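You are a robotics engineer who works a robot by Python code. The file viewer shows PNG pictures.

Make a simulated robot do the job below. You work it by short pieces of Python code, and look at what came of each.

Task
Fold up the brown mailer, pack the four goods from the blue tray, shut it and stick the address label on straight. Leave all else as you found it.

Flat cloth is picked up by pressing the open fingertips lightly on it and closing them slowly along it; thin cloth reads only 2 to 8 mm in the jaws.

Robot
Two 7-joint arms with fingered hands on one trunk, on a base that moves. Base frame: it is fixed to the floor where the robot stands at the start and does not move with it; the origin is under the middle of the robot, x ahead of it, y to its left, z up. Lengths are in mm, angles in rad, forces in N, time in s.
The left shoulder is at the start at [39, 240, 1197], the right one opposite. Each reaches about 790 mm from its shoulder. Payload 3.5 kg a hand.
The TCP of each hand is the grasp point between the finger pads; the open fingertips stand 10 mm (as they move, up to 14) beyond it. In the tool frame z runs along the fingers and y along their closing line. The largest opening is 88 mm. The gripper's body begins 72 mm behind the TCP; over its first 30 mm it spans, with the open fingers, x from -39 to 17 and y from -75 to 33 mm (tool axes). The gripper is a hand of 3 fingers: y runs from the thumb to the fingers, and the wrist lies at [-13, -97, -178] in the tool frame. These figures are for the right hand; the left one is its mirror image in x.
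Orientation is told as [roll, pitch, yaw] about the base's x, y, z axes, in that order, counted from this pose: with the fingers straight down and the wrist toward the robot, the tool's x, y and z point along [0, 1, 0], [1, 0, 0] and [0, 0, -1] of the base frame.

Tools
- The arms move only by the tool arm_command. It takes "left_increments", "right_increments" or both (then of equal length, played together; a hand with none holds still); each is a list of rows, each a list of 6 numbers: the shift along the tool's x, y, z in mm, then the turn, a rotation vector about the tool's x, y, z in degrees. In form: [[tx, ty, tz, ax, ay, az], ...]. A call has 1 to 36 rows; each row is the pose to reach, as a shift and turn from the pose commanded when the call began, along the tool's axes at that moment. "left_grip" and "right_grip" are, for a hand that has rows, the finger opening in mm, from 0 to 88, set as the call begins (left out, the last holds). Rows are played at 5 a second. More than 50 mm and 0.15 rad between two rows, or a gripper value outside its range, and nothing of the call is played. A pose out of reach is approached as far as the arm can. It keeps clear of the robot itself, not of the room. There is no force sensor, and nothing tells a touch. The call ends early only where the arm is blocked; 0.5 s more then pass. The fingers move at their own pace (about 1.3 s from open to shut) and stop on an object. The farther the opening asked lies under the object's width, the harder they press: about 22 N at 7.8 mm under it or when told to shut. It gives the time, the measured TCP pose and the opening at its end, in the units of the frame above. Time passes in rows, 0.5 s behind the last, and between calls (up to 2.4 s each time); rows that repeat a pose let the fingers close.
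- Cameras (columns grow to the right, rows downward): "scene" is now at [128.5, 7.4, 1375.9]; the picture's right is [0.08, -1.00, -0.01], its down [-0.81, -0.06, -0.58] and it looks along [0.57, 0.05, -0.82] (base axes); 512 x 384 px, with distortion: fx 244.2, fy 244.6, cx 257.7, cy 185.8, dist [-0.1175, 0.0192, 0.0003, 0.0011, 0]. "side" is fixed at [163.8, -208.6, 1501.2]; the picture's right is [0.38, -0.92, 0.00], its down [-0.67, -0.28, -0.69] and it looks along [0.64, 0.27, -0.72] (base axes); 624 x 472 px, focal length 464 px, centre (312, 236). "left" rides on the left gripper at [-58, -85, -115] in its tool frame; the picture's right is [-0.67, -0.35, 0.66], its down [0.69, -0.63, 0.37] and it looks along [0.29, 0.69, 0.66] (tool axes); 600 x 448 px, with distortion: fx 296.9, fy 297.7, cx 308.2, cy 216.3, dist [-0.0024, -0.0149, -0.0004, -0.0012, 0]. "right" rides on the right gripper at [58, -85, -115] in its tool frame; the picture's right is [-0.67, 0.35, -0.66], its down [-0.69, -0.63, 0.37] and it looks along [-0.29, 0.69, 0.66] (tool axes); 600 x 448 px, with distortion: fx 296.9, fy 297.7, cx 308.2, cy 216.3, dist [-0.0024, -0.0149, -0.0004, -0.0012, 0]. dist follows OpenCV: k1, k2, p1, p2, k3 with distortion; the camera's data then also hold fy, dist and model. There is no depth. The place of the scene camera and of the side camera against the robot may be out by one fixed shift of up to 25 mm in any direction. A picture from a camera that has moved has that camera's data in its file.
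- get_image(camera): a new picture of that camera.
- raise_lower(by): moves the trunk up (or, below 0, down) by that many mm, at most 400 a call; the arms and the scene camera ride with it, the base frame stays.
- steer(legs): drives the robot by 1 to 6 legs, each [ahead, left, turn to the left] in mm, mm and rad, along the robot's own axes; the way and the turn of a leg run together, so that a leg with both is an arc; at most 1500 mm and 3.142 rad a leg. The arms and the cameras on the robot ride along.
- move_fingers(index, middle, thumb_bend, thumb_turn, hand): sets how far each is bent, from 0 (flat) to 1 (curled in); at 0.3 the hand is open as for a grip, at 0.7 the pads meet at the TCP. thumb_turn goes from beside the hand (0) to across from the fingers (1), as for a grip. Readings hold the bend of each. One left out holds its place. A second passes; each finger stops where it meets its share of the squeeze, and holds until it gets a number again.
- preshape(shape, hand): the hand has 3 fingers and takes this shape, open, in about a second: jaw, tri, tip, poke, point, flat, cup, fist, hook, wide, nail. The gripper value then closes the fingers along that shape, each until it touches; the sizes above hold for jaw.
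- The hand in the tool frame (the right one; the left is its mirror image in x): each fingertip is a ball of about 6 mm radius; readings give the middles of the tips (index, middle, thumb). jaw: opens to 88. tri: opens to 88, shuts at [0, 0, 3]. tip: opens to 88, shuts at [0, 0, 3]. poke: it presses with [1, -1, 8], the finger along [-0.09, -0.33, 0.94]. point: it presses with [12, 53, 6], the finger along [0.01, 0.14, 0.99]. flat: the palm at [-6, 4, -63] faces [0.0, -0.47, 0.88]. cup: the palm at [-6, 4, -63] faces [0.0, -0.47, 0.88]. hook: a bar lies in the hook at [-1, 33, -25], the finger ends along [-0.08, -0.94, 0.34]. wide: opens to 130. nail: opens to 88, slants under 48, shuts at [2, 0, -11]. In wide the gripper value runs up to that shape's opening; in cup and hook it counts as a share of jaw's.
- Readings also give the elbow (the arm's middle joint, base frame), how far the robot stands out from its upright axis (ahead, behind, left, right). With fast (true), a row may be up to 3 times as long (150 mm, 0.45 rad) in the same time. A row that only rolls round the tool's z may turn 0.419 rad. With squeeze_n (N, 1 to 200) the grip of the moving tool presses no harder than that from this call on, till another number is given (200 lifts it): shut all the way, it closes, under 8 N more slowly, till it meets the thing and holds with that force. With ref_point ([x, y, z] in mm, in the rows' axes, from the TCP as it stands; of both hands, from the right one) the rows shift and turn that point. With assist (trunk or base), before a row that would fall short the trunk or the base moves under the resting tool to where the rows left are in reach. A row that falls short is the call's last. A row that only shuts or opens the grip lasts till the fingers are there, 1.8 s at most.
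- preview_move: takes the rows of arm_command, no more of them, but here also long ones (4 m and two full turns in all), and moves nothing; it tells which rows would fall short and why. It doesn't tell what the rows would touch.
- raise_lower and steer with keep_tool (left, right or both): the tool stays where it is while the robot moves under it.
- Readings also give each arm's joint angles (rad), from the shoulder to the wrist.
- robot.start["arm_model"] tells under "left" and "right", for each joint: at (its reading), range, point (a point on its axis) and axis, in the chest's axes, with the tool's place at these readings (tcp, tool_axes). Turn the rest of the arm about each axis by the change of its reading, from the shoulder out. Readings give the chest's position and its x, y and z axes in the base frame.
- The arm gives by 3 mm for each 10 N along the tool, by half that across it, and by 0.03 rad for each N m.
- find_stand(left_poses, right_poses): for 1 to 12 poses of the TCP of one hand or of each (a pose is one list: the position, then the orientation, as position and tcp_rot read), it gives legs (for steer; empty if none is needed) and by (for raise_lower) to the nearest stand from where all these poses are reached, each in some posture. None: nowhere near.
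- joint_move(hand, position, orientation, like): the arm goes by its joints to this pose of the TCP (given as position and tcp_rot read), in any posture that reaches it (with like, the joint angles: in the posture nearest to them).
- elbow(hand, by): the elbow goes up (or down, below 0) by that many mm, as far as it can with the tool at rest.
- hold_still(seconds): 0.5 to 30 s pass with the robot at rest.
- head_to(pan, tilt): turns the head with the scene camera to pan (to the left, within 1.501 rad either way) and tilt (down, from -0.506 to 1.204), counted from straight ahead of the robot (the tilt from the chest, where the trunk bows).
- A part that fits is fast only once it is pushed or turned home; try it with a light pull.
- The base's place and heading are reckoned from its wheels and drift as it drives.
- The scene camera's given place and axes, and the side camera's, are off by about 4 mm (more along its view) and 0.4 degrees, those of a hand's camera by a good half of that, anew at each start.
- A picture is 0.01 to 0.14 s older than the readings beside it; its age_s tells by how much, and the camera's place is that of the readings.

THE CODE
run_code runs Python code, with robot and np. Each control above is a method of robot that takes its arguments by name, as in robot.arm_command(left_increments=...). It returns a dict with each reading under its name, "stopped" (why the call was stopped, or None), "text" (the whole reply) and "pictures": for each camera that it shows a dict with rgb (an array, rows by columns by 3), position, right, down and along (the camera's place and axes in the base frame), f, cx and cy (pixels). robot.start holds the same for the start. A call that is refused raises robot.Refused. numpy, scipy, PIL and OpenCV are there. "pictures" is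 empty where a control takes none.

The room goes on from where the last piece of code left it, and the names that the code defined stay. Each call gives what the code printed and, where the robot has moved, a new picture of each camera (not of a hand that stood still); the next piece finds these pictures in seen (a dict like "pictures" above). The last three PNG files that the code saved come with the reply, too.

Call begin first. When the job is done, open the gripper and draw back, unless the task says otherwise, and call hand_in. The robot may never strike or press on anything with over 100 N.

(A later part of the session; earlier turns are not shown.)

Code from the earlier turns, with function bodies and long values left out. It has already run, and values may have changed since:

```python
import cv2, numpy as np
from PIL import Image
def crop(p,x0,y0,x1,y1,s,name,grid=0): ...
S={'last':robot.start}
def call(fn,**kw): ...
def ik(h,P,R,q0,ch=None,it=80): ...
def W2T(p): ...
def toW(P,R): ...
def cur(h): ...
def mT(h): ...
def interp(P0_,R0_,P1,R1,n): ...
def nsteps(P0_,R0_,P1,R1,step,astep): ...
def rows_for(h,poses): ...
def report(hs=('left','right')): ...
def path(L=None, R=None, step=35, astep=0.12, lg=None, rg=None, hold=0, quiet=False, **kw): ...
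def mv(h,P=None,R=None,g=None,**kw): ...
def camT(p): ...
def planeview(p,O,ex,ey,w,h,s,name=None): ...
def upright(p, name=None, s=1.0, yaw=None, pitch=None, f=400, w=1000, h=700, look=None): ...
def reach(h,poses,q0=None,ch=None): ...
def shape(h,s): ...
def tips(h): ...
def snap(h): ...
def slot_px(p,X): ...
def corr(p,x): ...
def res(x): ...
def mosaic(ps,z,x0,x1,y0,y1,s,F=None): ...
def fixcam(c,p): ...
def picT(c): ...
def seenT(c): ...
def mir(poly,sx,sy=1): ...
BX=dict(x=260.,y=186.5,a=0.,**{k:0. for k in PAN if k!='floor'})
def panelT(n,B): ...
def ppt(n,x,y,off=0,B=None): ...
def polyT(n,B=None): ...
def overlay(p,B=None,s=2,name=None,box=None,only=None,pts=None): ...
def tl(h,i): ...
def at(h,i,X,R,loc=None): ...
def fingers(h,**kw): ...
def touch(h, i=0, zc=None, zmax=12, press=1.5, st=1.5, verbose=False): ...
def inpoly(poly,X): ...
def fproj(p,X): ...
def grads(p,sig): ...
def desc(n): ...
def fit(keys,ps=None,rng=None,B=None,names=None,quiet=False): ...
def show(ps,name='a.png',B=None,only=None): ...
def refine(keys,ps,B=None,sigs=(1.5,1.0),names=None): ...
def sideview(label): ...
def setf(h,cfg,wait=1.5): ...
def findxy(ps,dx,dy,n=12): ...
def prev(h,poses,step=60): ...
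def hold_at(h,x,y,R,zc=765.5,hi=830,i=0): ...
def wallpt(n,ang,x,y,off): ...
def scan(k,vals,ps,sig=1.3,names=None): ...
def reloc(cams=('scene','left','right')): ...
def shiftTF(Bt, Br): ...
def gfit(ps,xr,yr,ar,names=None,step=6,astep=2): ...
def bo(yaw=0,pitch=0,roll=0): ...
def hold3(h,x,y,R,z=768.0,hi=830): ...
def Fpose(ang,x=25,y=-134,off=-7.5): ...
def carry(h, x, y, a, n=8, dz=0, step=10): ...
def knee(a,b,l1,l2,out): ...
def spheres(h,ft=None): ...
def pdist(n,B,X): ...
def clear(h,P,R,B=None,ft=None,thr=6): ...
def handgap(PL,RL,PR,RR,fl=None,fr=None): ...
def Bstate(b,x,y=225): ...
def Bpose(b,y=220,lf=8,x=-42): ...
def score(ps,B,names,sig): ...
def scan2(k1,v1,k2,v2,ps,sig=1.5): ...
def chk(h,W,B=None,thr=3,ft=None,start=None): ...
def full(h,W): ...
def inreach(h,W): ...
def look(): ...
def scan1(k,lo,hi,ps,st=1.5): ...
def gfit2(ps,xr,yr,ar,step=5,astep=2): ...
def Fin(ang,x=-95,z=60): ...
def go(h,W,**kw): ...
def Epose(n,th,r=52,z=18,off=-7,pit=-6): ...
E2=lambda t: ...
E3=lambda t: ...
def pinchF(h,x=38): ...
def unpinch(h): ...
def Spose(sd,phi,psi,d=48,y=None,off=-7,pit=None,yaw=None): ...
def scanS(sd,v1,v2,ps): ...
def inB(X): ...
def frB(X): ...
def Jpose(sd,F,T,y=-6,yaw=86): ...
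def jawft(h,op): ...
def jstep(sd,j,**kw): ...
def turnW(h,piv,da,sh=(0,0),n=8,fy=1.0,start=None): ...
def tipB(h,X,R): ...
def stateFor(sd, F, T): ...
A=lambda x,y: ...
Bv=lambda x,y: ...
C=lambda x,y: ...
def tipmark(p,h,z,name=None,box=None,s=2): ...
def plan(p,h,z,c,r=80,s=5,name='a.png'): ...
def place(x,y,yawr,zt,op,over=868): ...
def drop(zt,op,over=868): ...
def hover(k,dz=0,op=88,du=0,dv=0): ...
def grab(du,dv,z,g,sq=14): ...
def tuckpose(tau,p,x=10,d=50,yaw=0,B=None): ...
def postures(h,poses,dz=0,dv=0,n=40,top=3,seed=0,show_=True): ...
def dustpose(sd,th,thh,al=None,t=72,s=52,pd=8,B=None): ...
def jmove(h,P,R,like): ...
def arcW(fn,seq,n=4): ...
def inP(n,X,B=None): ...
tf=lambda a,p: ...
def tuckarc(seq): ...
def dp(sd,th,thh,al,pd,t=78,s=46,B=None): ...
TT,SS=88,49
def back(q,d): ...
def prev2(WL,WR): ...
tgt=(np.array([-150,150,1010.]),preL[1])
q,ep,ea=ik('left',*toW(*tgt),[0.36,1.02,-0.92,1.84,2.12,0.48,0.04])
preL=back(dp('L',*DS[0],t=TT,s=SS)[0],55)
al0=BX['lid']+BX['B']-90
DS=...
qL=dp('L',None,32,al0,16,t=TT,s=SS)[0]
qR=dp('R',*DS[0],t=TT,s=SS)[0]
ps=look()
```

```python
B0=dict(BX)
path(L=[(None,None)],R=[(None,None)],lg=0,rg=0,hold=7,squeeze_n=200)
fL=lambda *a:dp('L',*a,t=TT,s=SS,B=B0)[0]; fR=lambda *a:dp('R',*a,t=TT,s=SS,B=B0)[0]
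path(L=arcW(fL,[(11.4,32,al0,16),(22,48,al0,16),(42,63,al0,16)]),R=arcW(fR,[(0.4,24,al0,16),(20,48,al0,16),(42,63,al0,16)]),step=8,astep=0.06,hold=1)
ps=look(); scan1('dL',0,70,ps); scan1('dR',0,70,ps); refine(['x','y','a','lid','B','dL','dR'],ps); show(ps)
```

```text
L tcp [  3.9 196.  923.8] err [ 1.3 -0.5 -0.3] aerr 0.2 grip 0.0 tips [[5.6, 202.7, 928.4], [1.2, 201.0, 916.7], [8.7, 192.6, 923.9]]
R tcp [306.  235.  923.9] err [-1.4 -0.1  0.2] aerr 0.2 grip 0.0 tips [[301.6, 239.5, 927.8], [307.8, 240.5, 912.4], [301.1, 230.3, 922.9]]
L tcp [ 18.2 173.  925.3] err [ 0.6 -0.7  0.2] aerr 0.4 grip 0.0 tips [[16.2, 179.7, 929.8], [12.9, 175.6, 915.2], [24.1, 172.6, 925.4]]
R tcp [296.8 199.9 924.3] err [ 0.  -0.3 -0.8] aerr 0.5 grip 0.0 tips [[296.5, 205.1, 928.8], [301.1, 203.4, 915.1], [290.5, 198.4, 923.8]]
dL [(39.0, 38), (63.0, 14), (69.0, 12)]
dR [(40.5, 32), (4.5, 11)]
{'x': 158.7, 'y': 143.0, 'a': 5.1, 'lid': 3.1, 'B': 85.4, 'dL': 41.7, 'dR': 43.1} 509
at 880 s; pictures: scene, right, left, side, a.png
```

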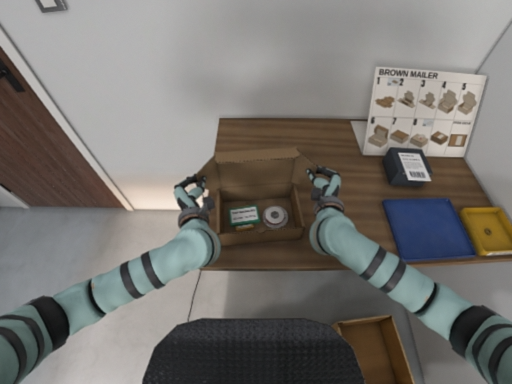

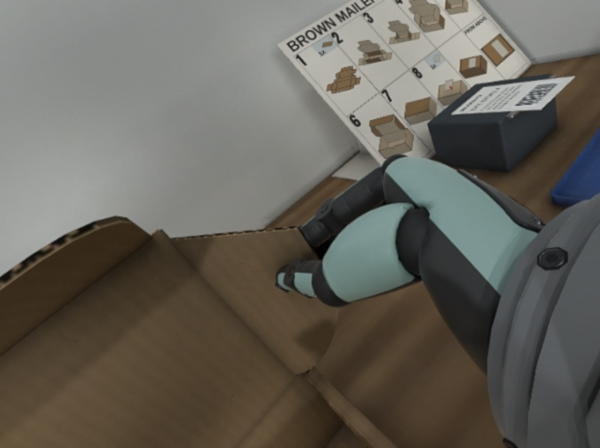

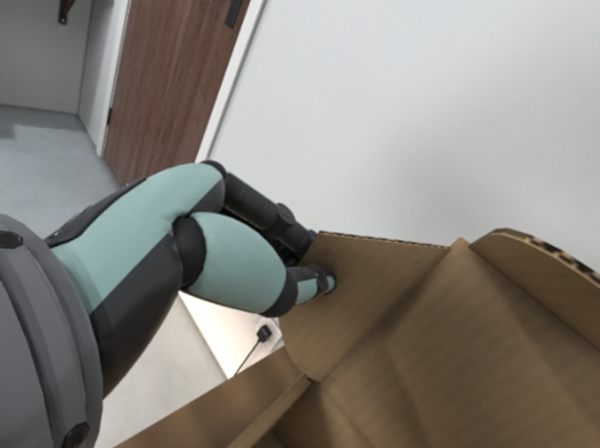

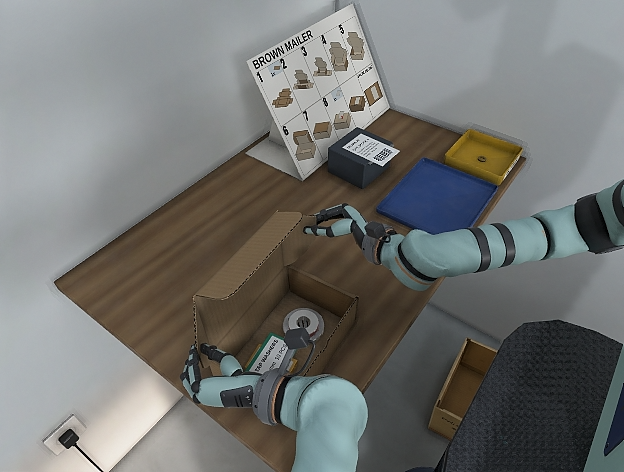

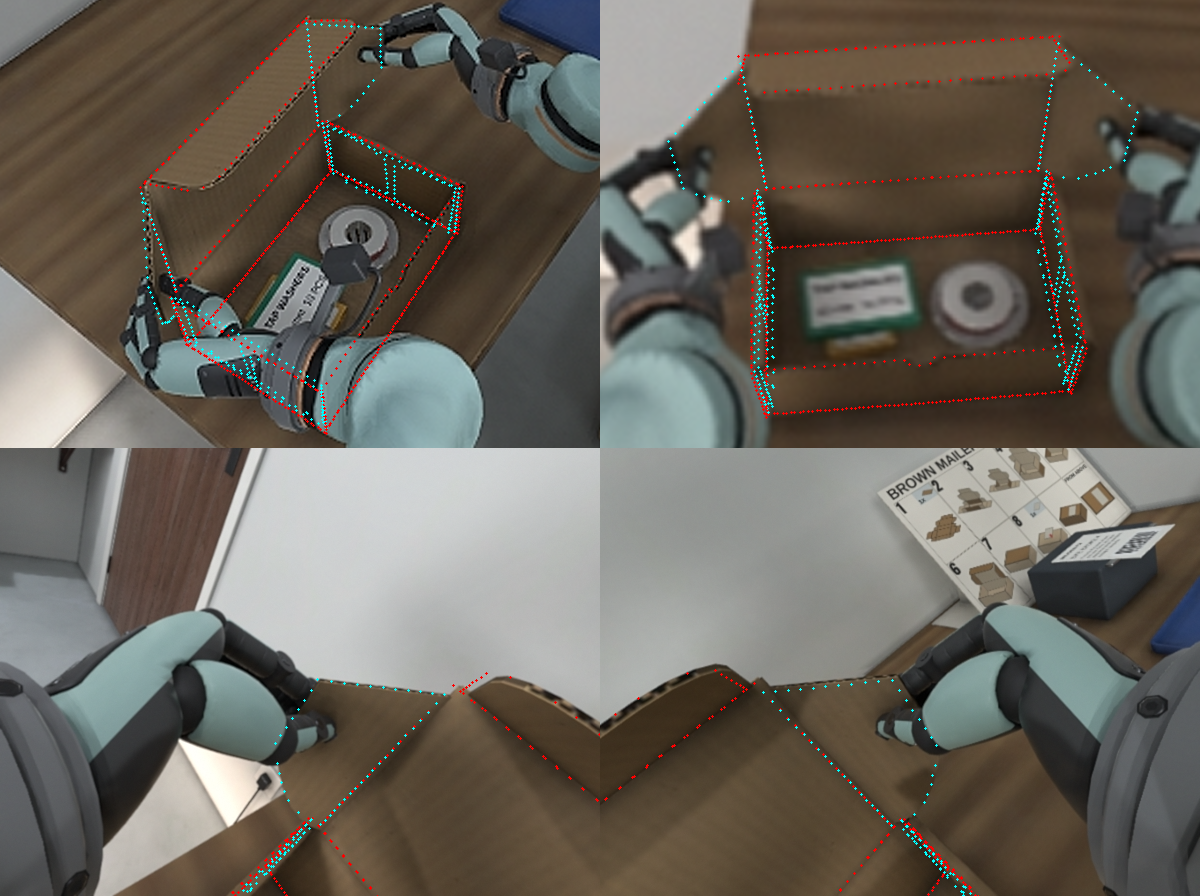

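```python
sq=[(42,63,al0,16),(60,67,al0,16),(80,69,al0,16),(95,69,al0,16)]
path(L=arcW(fL,sq),R=arcW(fR,sq),step=8,astep=0.06,hold=1)
ps=look(); fit(['x','y','a'],ps,names=['floor','F','B','lid','tuck','SL','SR','IL','IR']); scan1('dL',70,120,ps); scan1('dR',70,120,ps); refine(['x','y','a','lid','B','dL','dR'],ps); show(ps)
```

```text
L tcp [ 58.4 160.  924.8] err [-1.4 -1.5 -1. ] aerr 0.9 grip 0.0 tips [[56.3, 165.7, 928.6], [54.8, 161.3, 915.5], [65.1, 161.4, 926.4]]
R tcp [260.7 179.6 927. ] err [ 3.2 -0.6  1.2] aerr 0.6 grip 0.0 tips [[262.0, 186.2, 930.6], [264.3, 181.1, 917.8], [254.1, 180.4, 926.8]]
{'x': 156.7, 'y': 144.9, 'a': 5.3}
dL [(94.0, 50), (110.5, 32), (115.0, 32)]
dR [(85.0, 24), (98.5, 24), (116.5, 16)]
{'x': 157.2, 'y': 143.4, 'a': 5.3, 'lid': 2.6, 'B': 85.7, 'dL': 94.7, 'dR': 87.6} 478
at 883 s; pictures: scene, right, left, side, a.png
```

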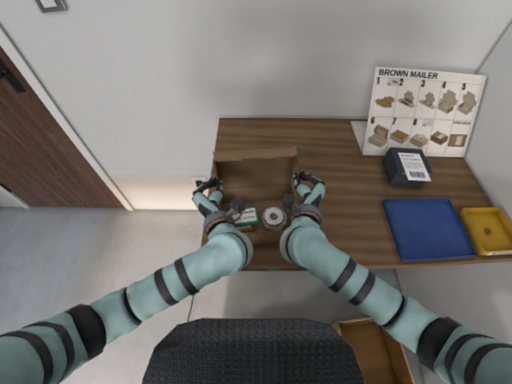

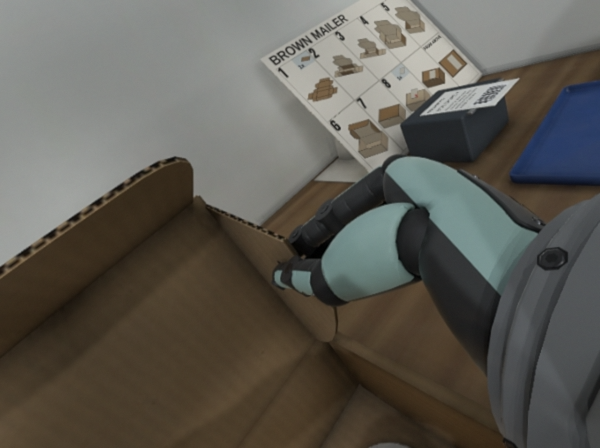

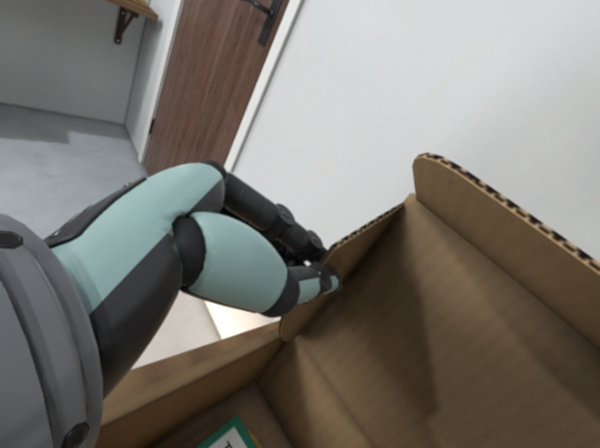

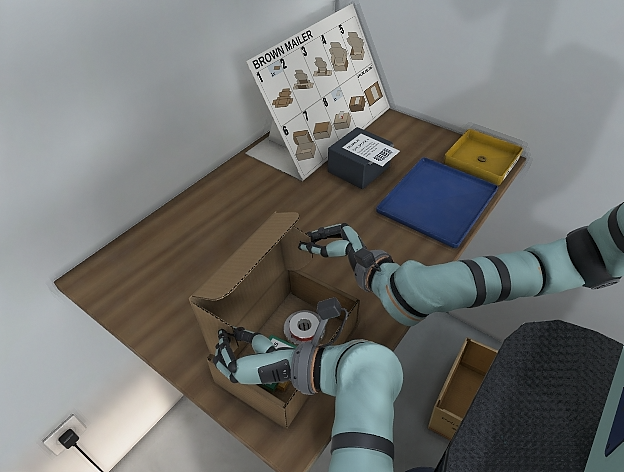

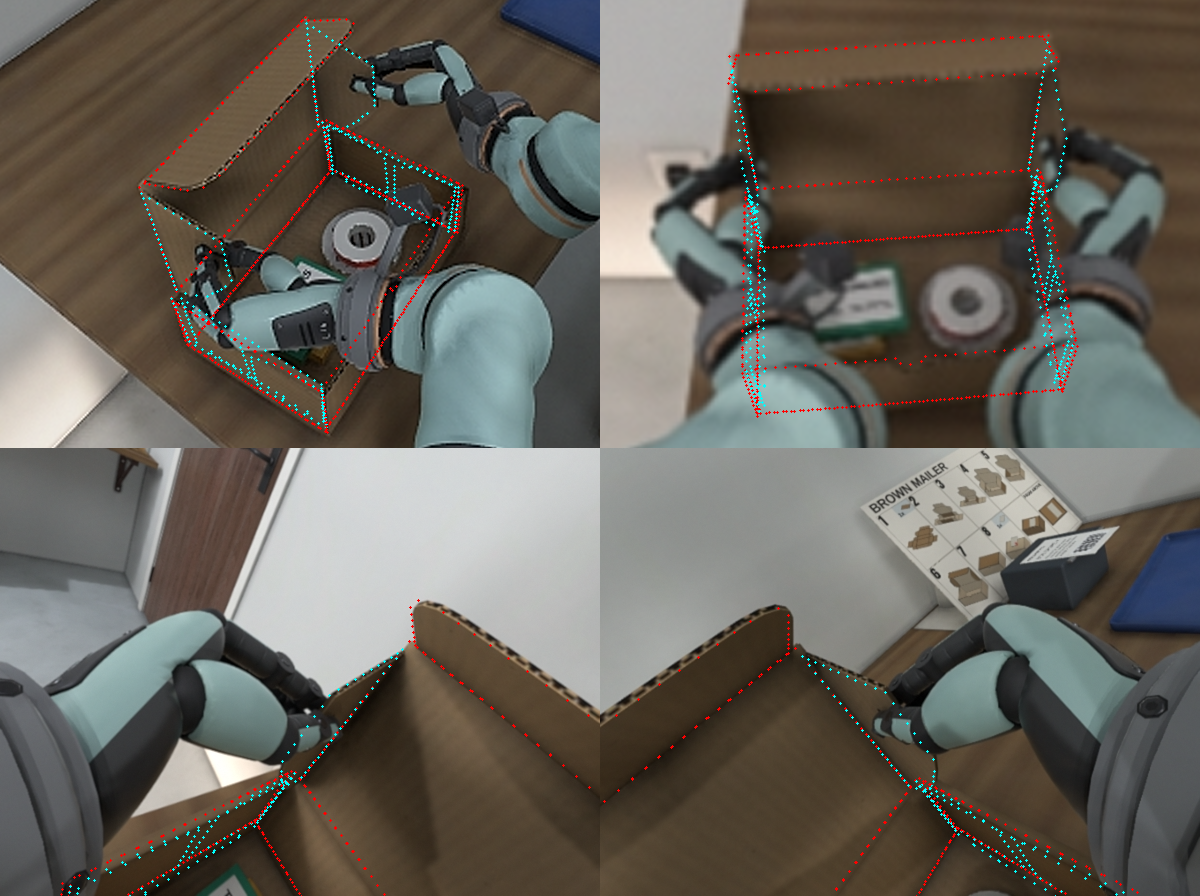

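```python
path(L=[fL(96,69,al0,16)],R=[fR(102,71,al0,16)],step=3,astep=0.04,hold=1)
ps=look(); refine(['x','y','a','lid','B','dL','dR'],ps)
print(inB(tips('left')).round(1),inB(tips('right')).round(1))
if min(BX['dL'],BX['dR'])>89:
    path(L=arcW(fL,[(96,69,al0,16),(96,69,22,11)]),R=arcW(fR,[(102,71,al0,16),(102,71,22,11)]),step=6,astep=0.05,hold=1)
    ps=look(); scan1('lid',5,40,ps); refine(['x','y','a','lid','B','dL','dR'],ps)
show(ps)
```

```text
L tcp [ 58.7 160.6 924.8] err [-2.  -1.1 -1. ] aerr 0.9 grip 0.0 tips [[56.6, 166.3, 928.6], [55.1, 161.9, 915.5], [65.4, 162.0, 926.4]]
R tcp [254.5 180.2 926.7] err [ 3.  -0.4  0.9] aerr 0.7 grip 0.0 tips [[257.0, 186.5, 931.0], [259.1, 182.4, 915.7], [247.9, 181.2, 926.5]]
{'x': 156.8, 'y': 144.3, 'a': 5.0, 'lid': 2.4, 'B': 85.5, 'dL': 95.2, 'dR': 91.2} 502
[[-98.   30.6 166.9]
 [-99.8  26.4 153.8]
 [-89.6  25.6 164.7]] [[103.5  33.3 169.3]
 [105.2  29.  154. ]
 [ 93.9  28.8 164.8]]
L tcp [ 61.4 126.2 901.3] err [-2.5 -2.1  2.5] aerr 1.1 grip 0.0 tips [[57.9, 131.7, 907.0], [57.1, 129.3, 892.5], [68.5, 127.2, 902.0]]
R tcp [257.2 145.5 902. ] err [ 2.6 -1.7  2.9] aerr 0.8 grip 0.0 tips [[260.7, 153.2, 907.2], [261.4, 148.6, 891.0], [251.1, 145.2, 901.1]]
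lid [(26.0, 257), (18.5, 111), (8.0, 32)]
{'x': 155.4, 'y': 140.8, 'a': 4.6, 'lid': 20.3, 'B': 88.7, 'dL': 100.9, 'dR': 93.4} 585
at 886 s; pictures: scene, right, left, side, a.png
```

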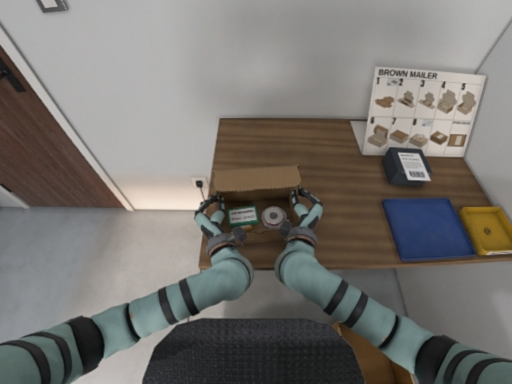

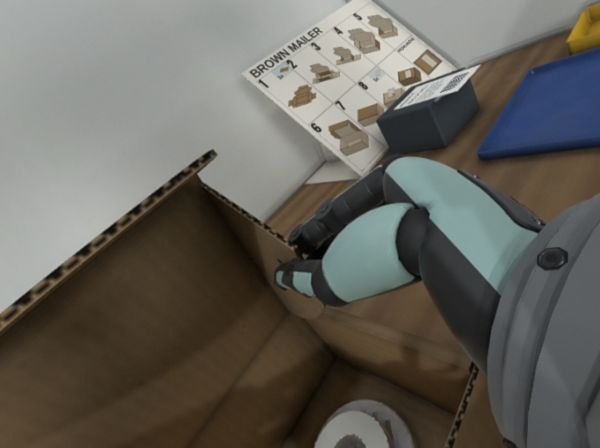

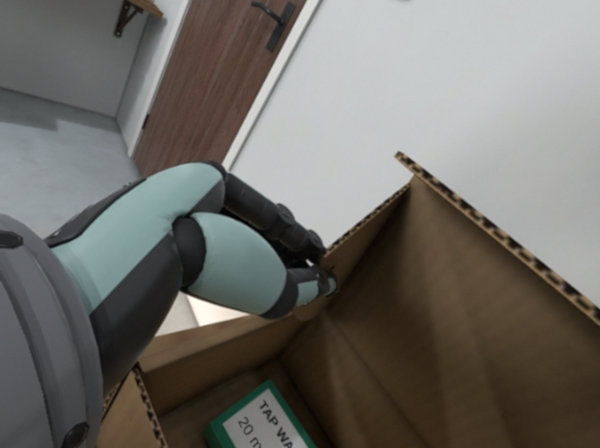

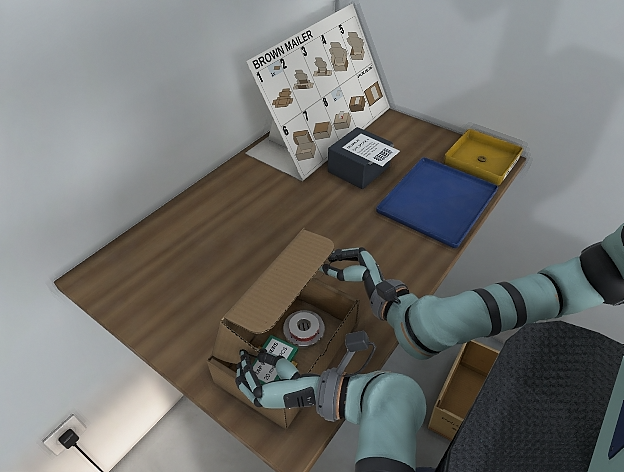

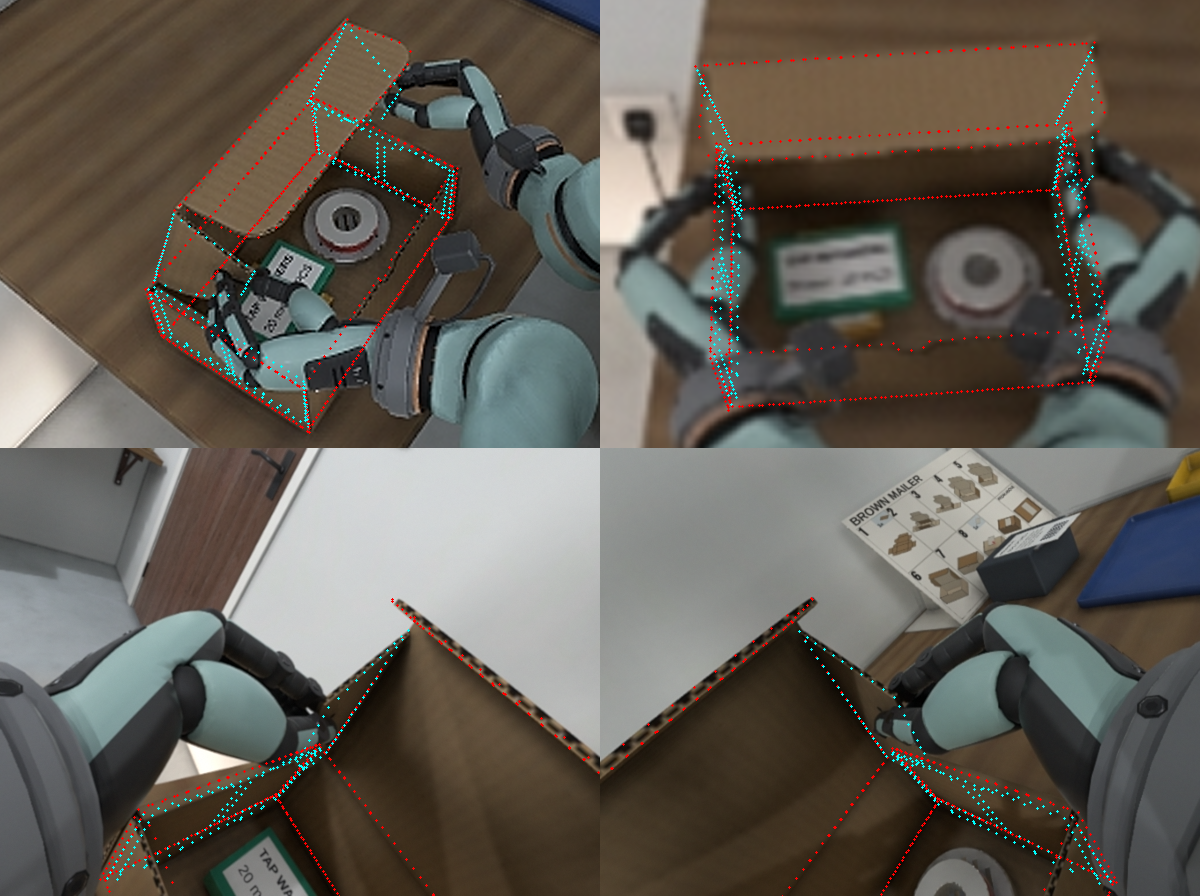

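```python
Image.fromarray(np.hstack([cv2.resize(ps[2]['rgb'][230:390,220:380],None,fx=5,fy=5,interpolation=cv2.INTER_CUBIC),cv2.resize(ps[3]['rgb'][230:390,230:390],None,fx=5,fy=5,interpolation=cv2.INTER_CUBIC)])).point(lambda v:min(255,int(v*1.8))).save('a.png')
```

```text
at 886 s; pictures: a.png
```

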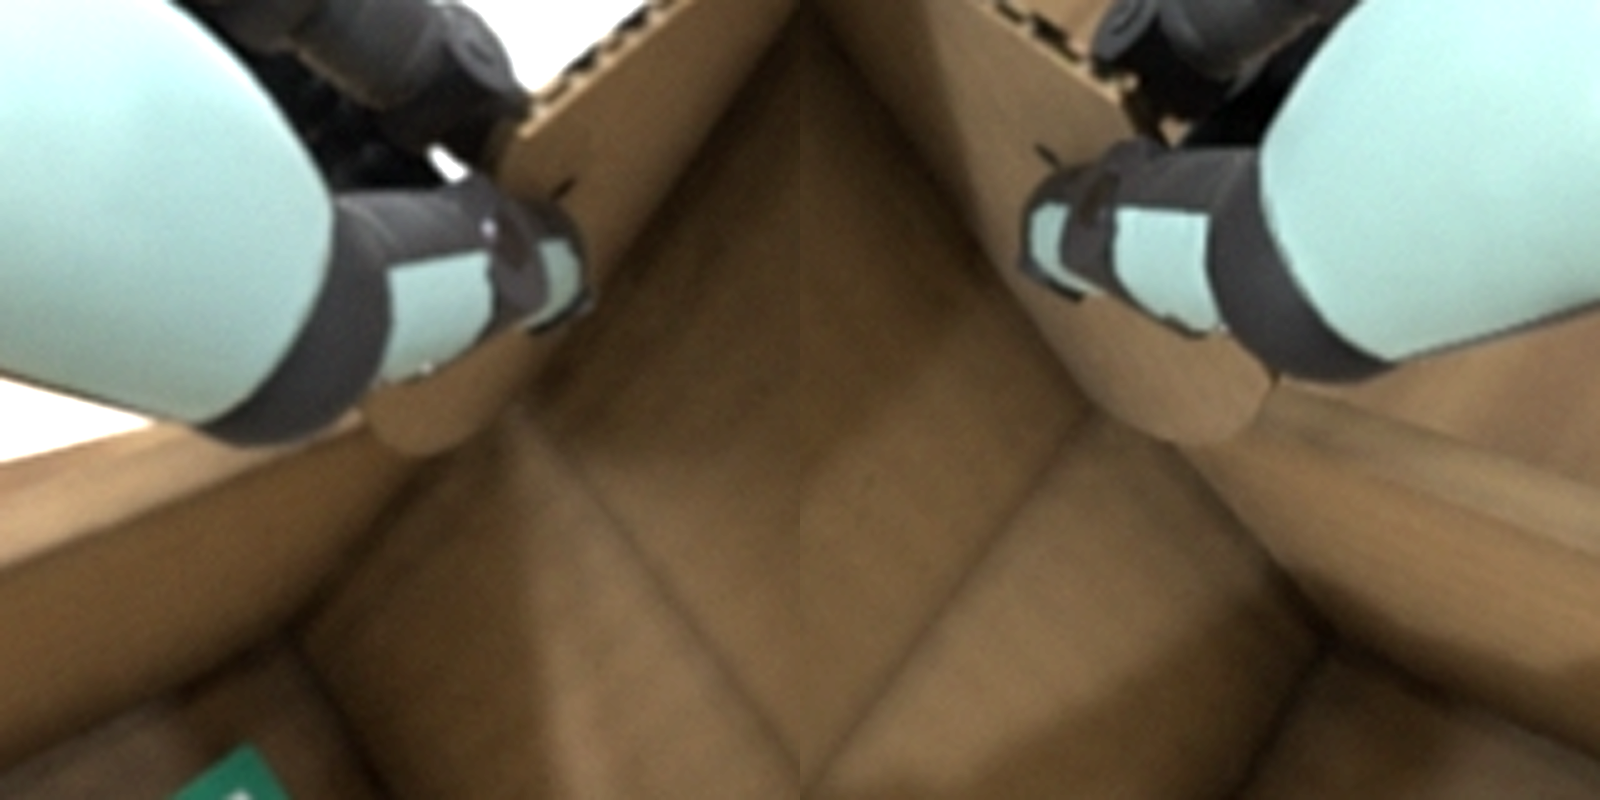

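```python
path(L=arcW(fL,[(96,69,22,11),(95,69,36,8)]),R=arcW(fR,[(102,71,22,11),(101,71,36,8)]),step=6,astep=0.05,hold=1,lg=0,rg=0,squeeze_n=14)
e=max(abs(mT(h)[0][2]-cur(h)[0][2]) for h in ('left','right'))
if e<5:
    path(L=arcW(fL,[(95,69,36,8),(94,69,50,6)]),R=arcW(fR,[(101,71,36,8),(100,71,50,6)]),step=6,astep=0.05,hold=1)
ps=look(); scan1('lid',25,60,ps); fit(['x','y','a'],ps); refine(['x','y','a','lid','B','dL','dR','tuck'],ps); show(ps)
```

```text
L tcp [ 63.5 112.4 880.6] err [-0.7 -2.9  2.8] aerr 0.8 grip 0.0 tips [[60.9, 117.8, 884.0], [59.5, 115.8, 871.9], [69.4, 112.7, 878.5]]
R tcp [257.7 132.6 879.4] err [ 1.  -1.4  1.1] aerr 0.6 grip 0.0 tips [[261.3, 140.1, 884.8], [262.3, 137.3, 870.1], [251.9, 132.2, 878.4]]
L tcp [ 61.4 105.9 856.7] err [-2.6 -1.7  2.3] aerr 0.7 grip 0.3 tips [[58.8, 111.2, 860.3], [57.5, 109.7, 848.1], [67.3, 106.3, 854.7]]
R tcp [259.  125.1 857.8] err [ 0.7 -1.2  3. ] aerr 0.8 grip 0.0 tips [[262.8, 132.4, 863.4], [263.5, 130.1, 848.6], [252.1, 125.4, 857.0]]
lid [(47.5, 309), (25.0, 42), (32.5, 41)]
{'x': 156.2, 'y': 140.9, 'a': 6.4}
{'x': 156.2, 'y': 140.4, 'a': 6.2, 'lid': 47.4, 'B': 88.3, 'dL': 101.0, 'dR': 94.4, 'tuck': 66.9} 590
at 890 s; pictures: scene, right, left, side, a.png
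```

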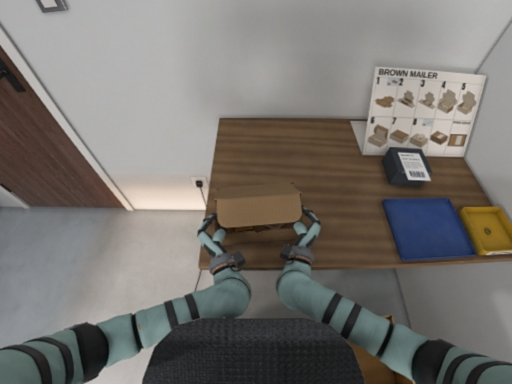

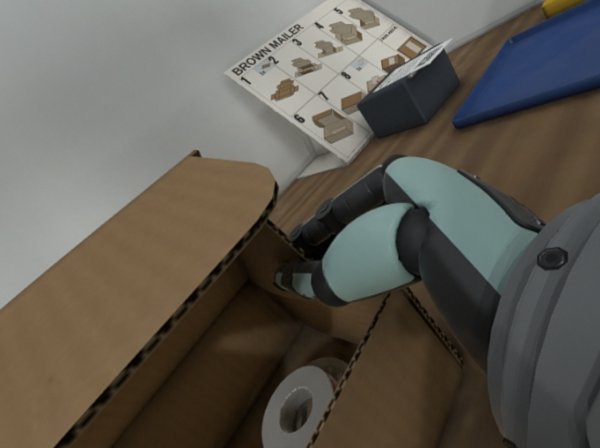

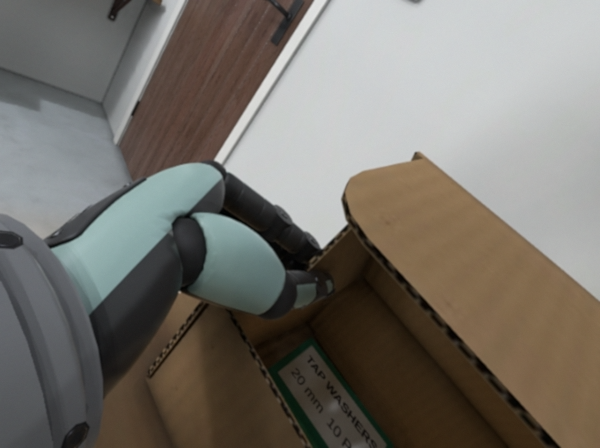

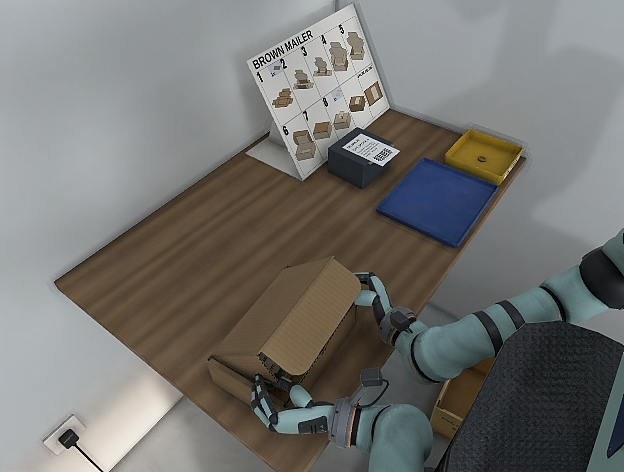

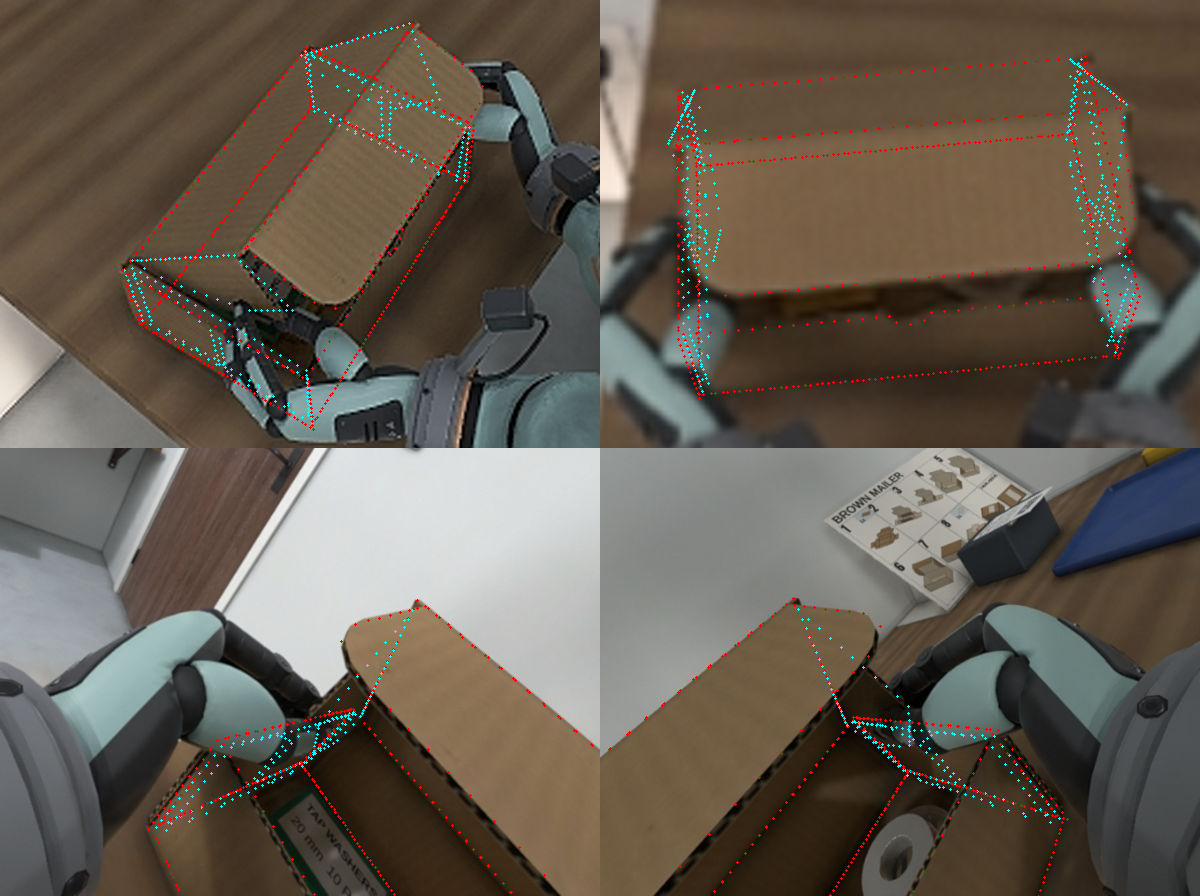

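```python
path(L=[(None,None)],R=[(None,None)],lg=20,rg=20,hold=8)
ps=look(); scan1('lid',5,55,ps); refine(['x','y','a','lid','B','dL','dR','tuck'],ps); show(ps)
```

```text
L tcp [ 64.  106.7 854.8] err [-0.1 -0.9  0.4] aerr 0.3 grip 19.1 tips [[49.2, 113.9, 859.9], [49.6, 112.6, 844.8], [81.8, 104.5, 854.3]]
R tcp [258.  126.4 856.2] err [-0.3  0.1  1.4] aerr 0.2 grip 17.7 tips [[270.7, 137.2, 860.5], [271.7, 135.5, 846.0], [241.8, 121.4, 856.0]]
lid [(24.5, 277), (8.0, 93), (50.0, 85)]
{'x': 155.7, 'y': 142.6, 'a': 6.2, 'lid': 28.0, 'B': 86.8, 'dL': 91.8, 'dR': 101.6, 'tuck': 65.0} 547
at 893 s; pictures: scene, right, left, side, a.png
```

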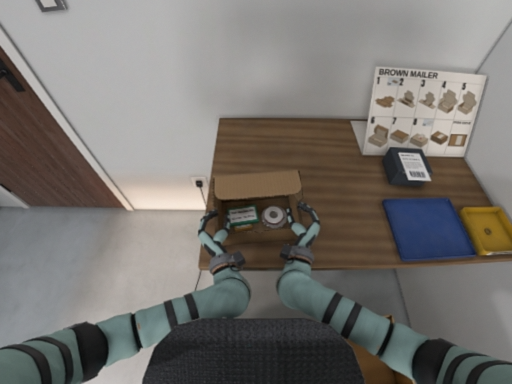

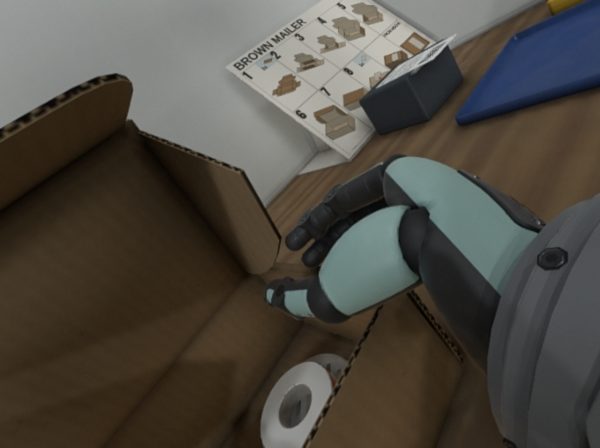

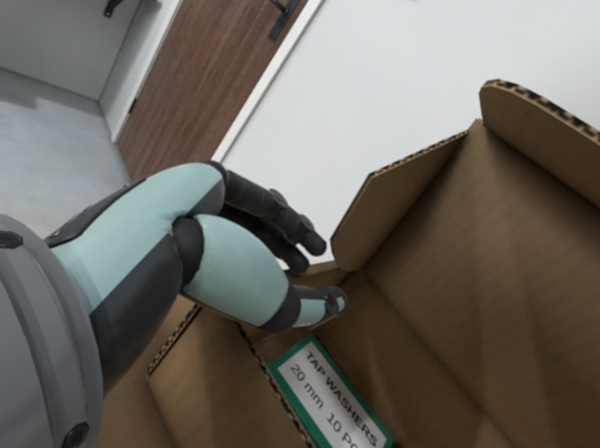

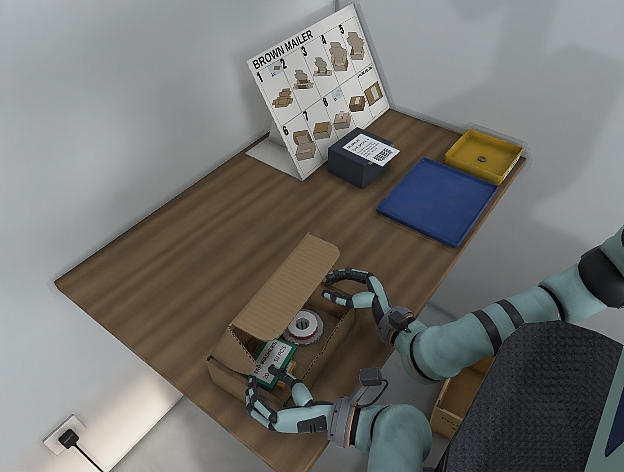

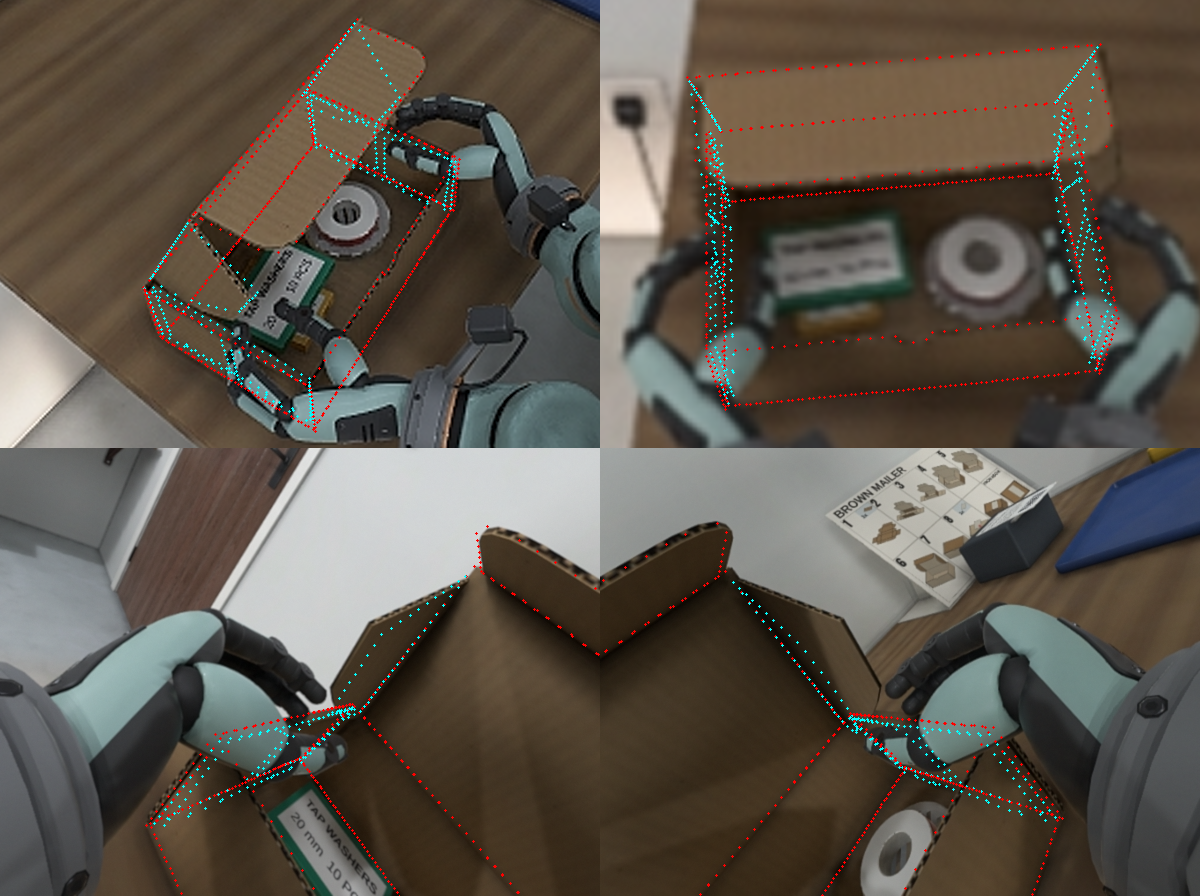

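```python
scan1('dL',55,95,ps); scan1('dR',55,95,ps); refine(['x','y','a','lid','B','dL','dR','tuck'],ps)
Image.fromarray(np.hstack([cv2.resize(ps[2]['rgb'][180:340,260:420],None,fx=5,fy=5,interpolation=cv2.INTER_CUBIC),cv2.resize(ps[3]['rgb'][180:340,190:350],None,fx=5,fy=5,interpolation=cv2.INTER_CUBIC)])).point(lambda v:min(255,int(v*1.8))).save('b.png')
crop(ps[0],195,310,275,400,10,'c.png')
show(ps)
```

```text
dL [(83.5, 58)]
dR [(82.0, 36), (55.0, 17), (94.0, 15)]
{'x': 155.9, 'y': 142.7, 'a': 6.2, 'lid': 28.1, 'B': 86.7, 'dL': 83.5, 'dR': 81.9, 'tuck': 65.5} 584
at 893 s; pictures: b.png, c.png, a.png
```

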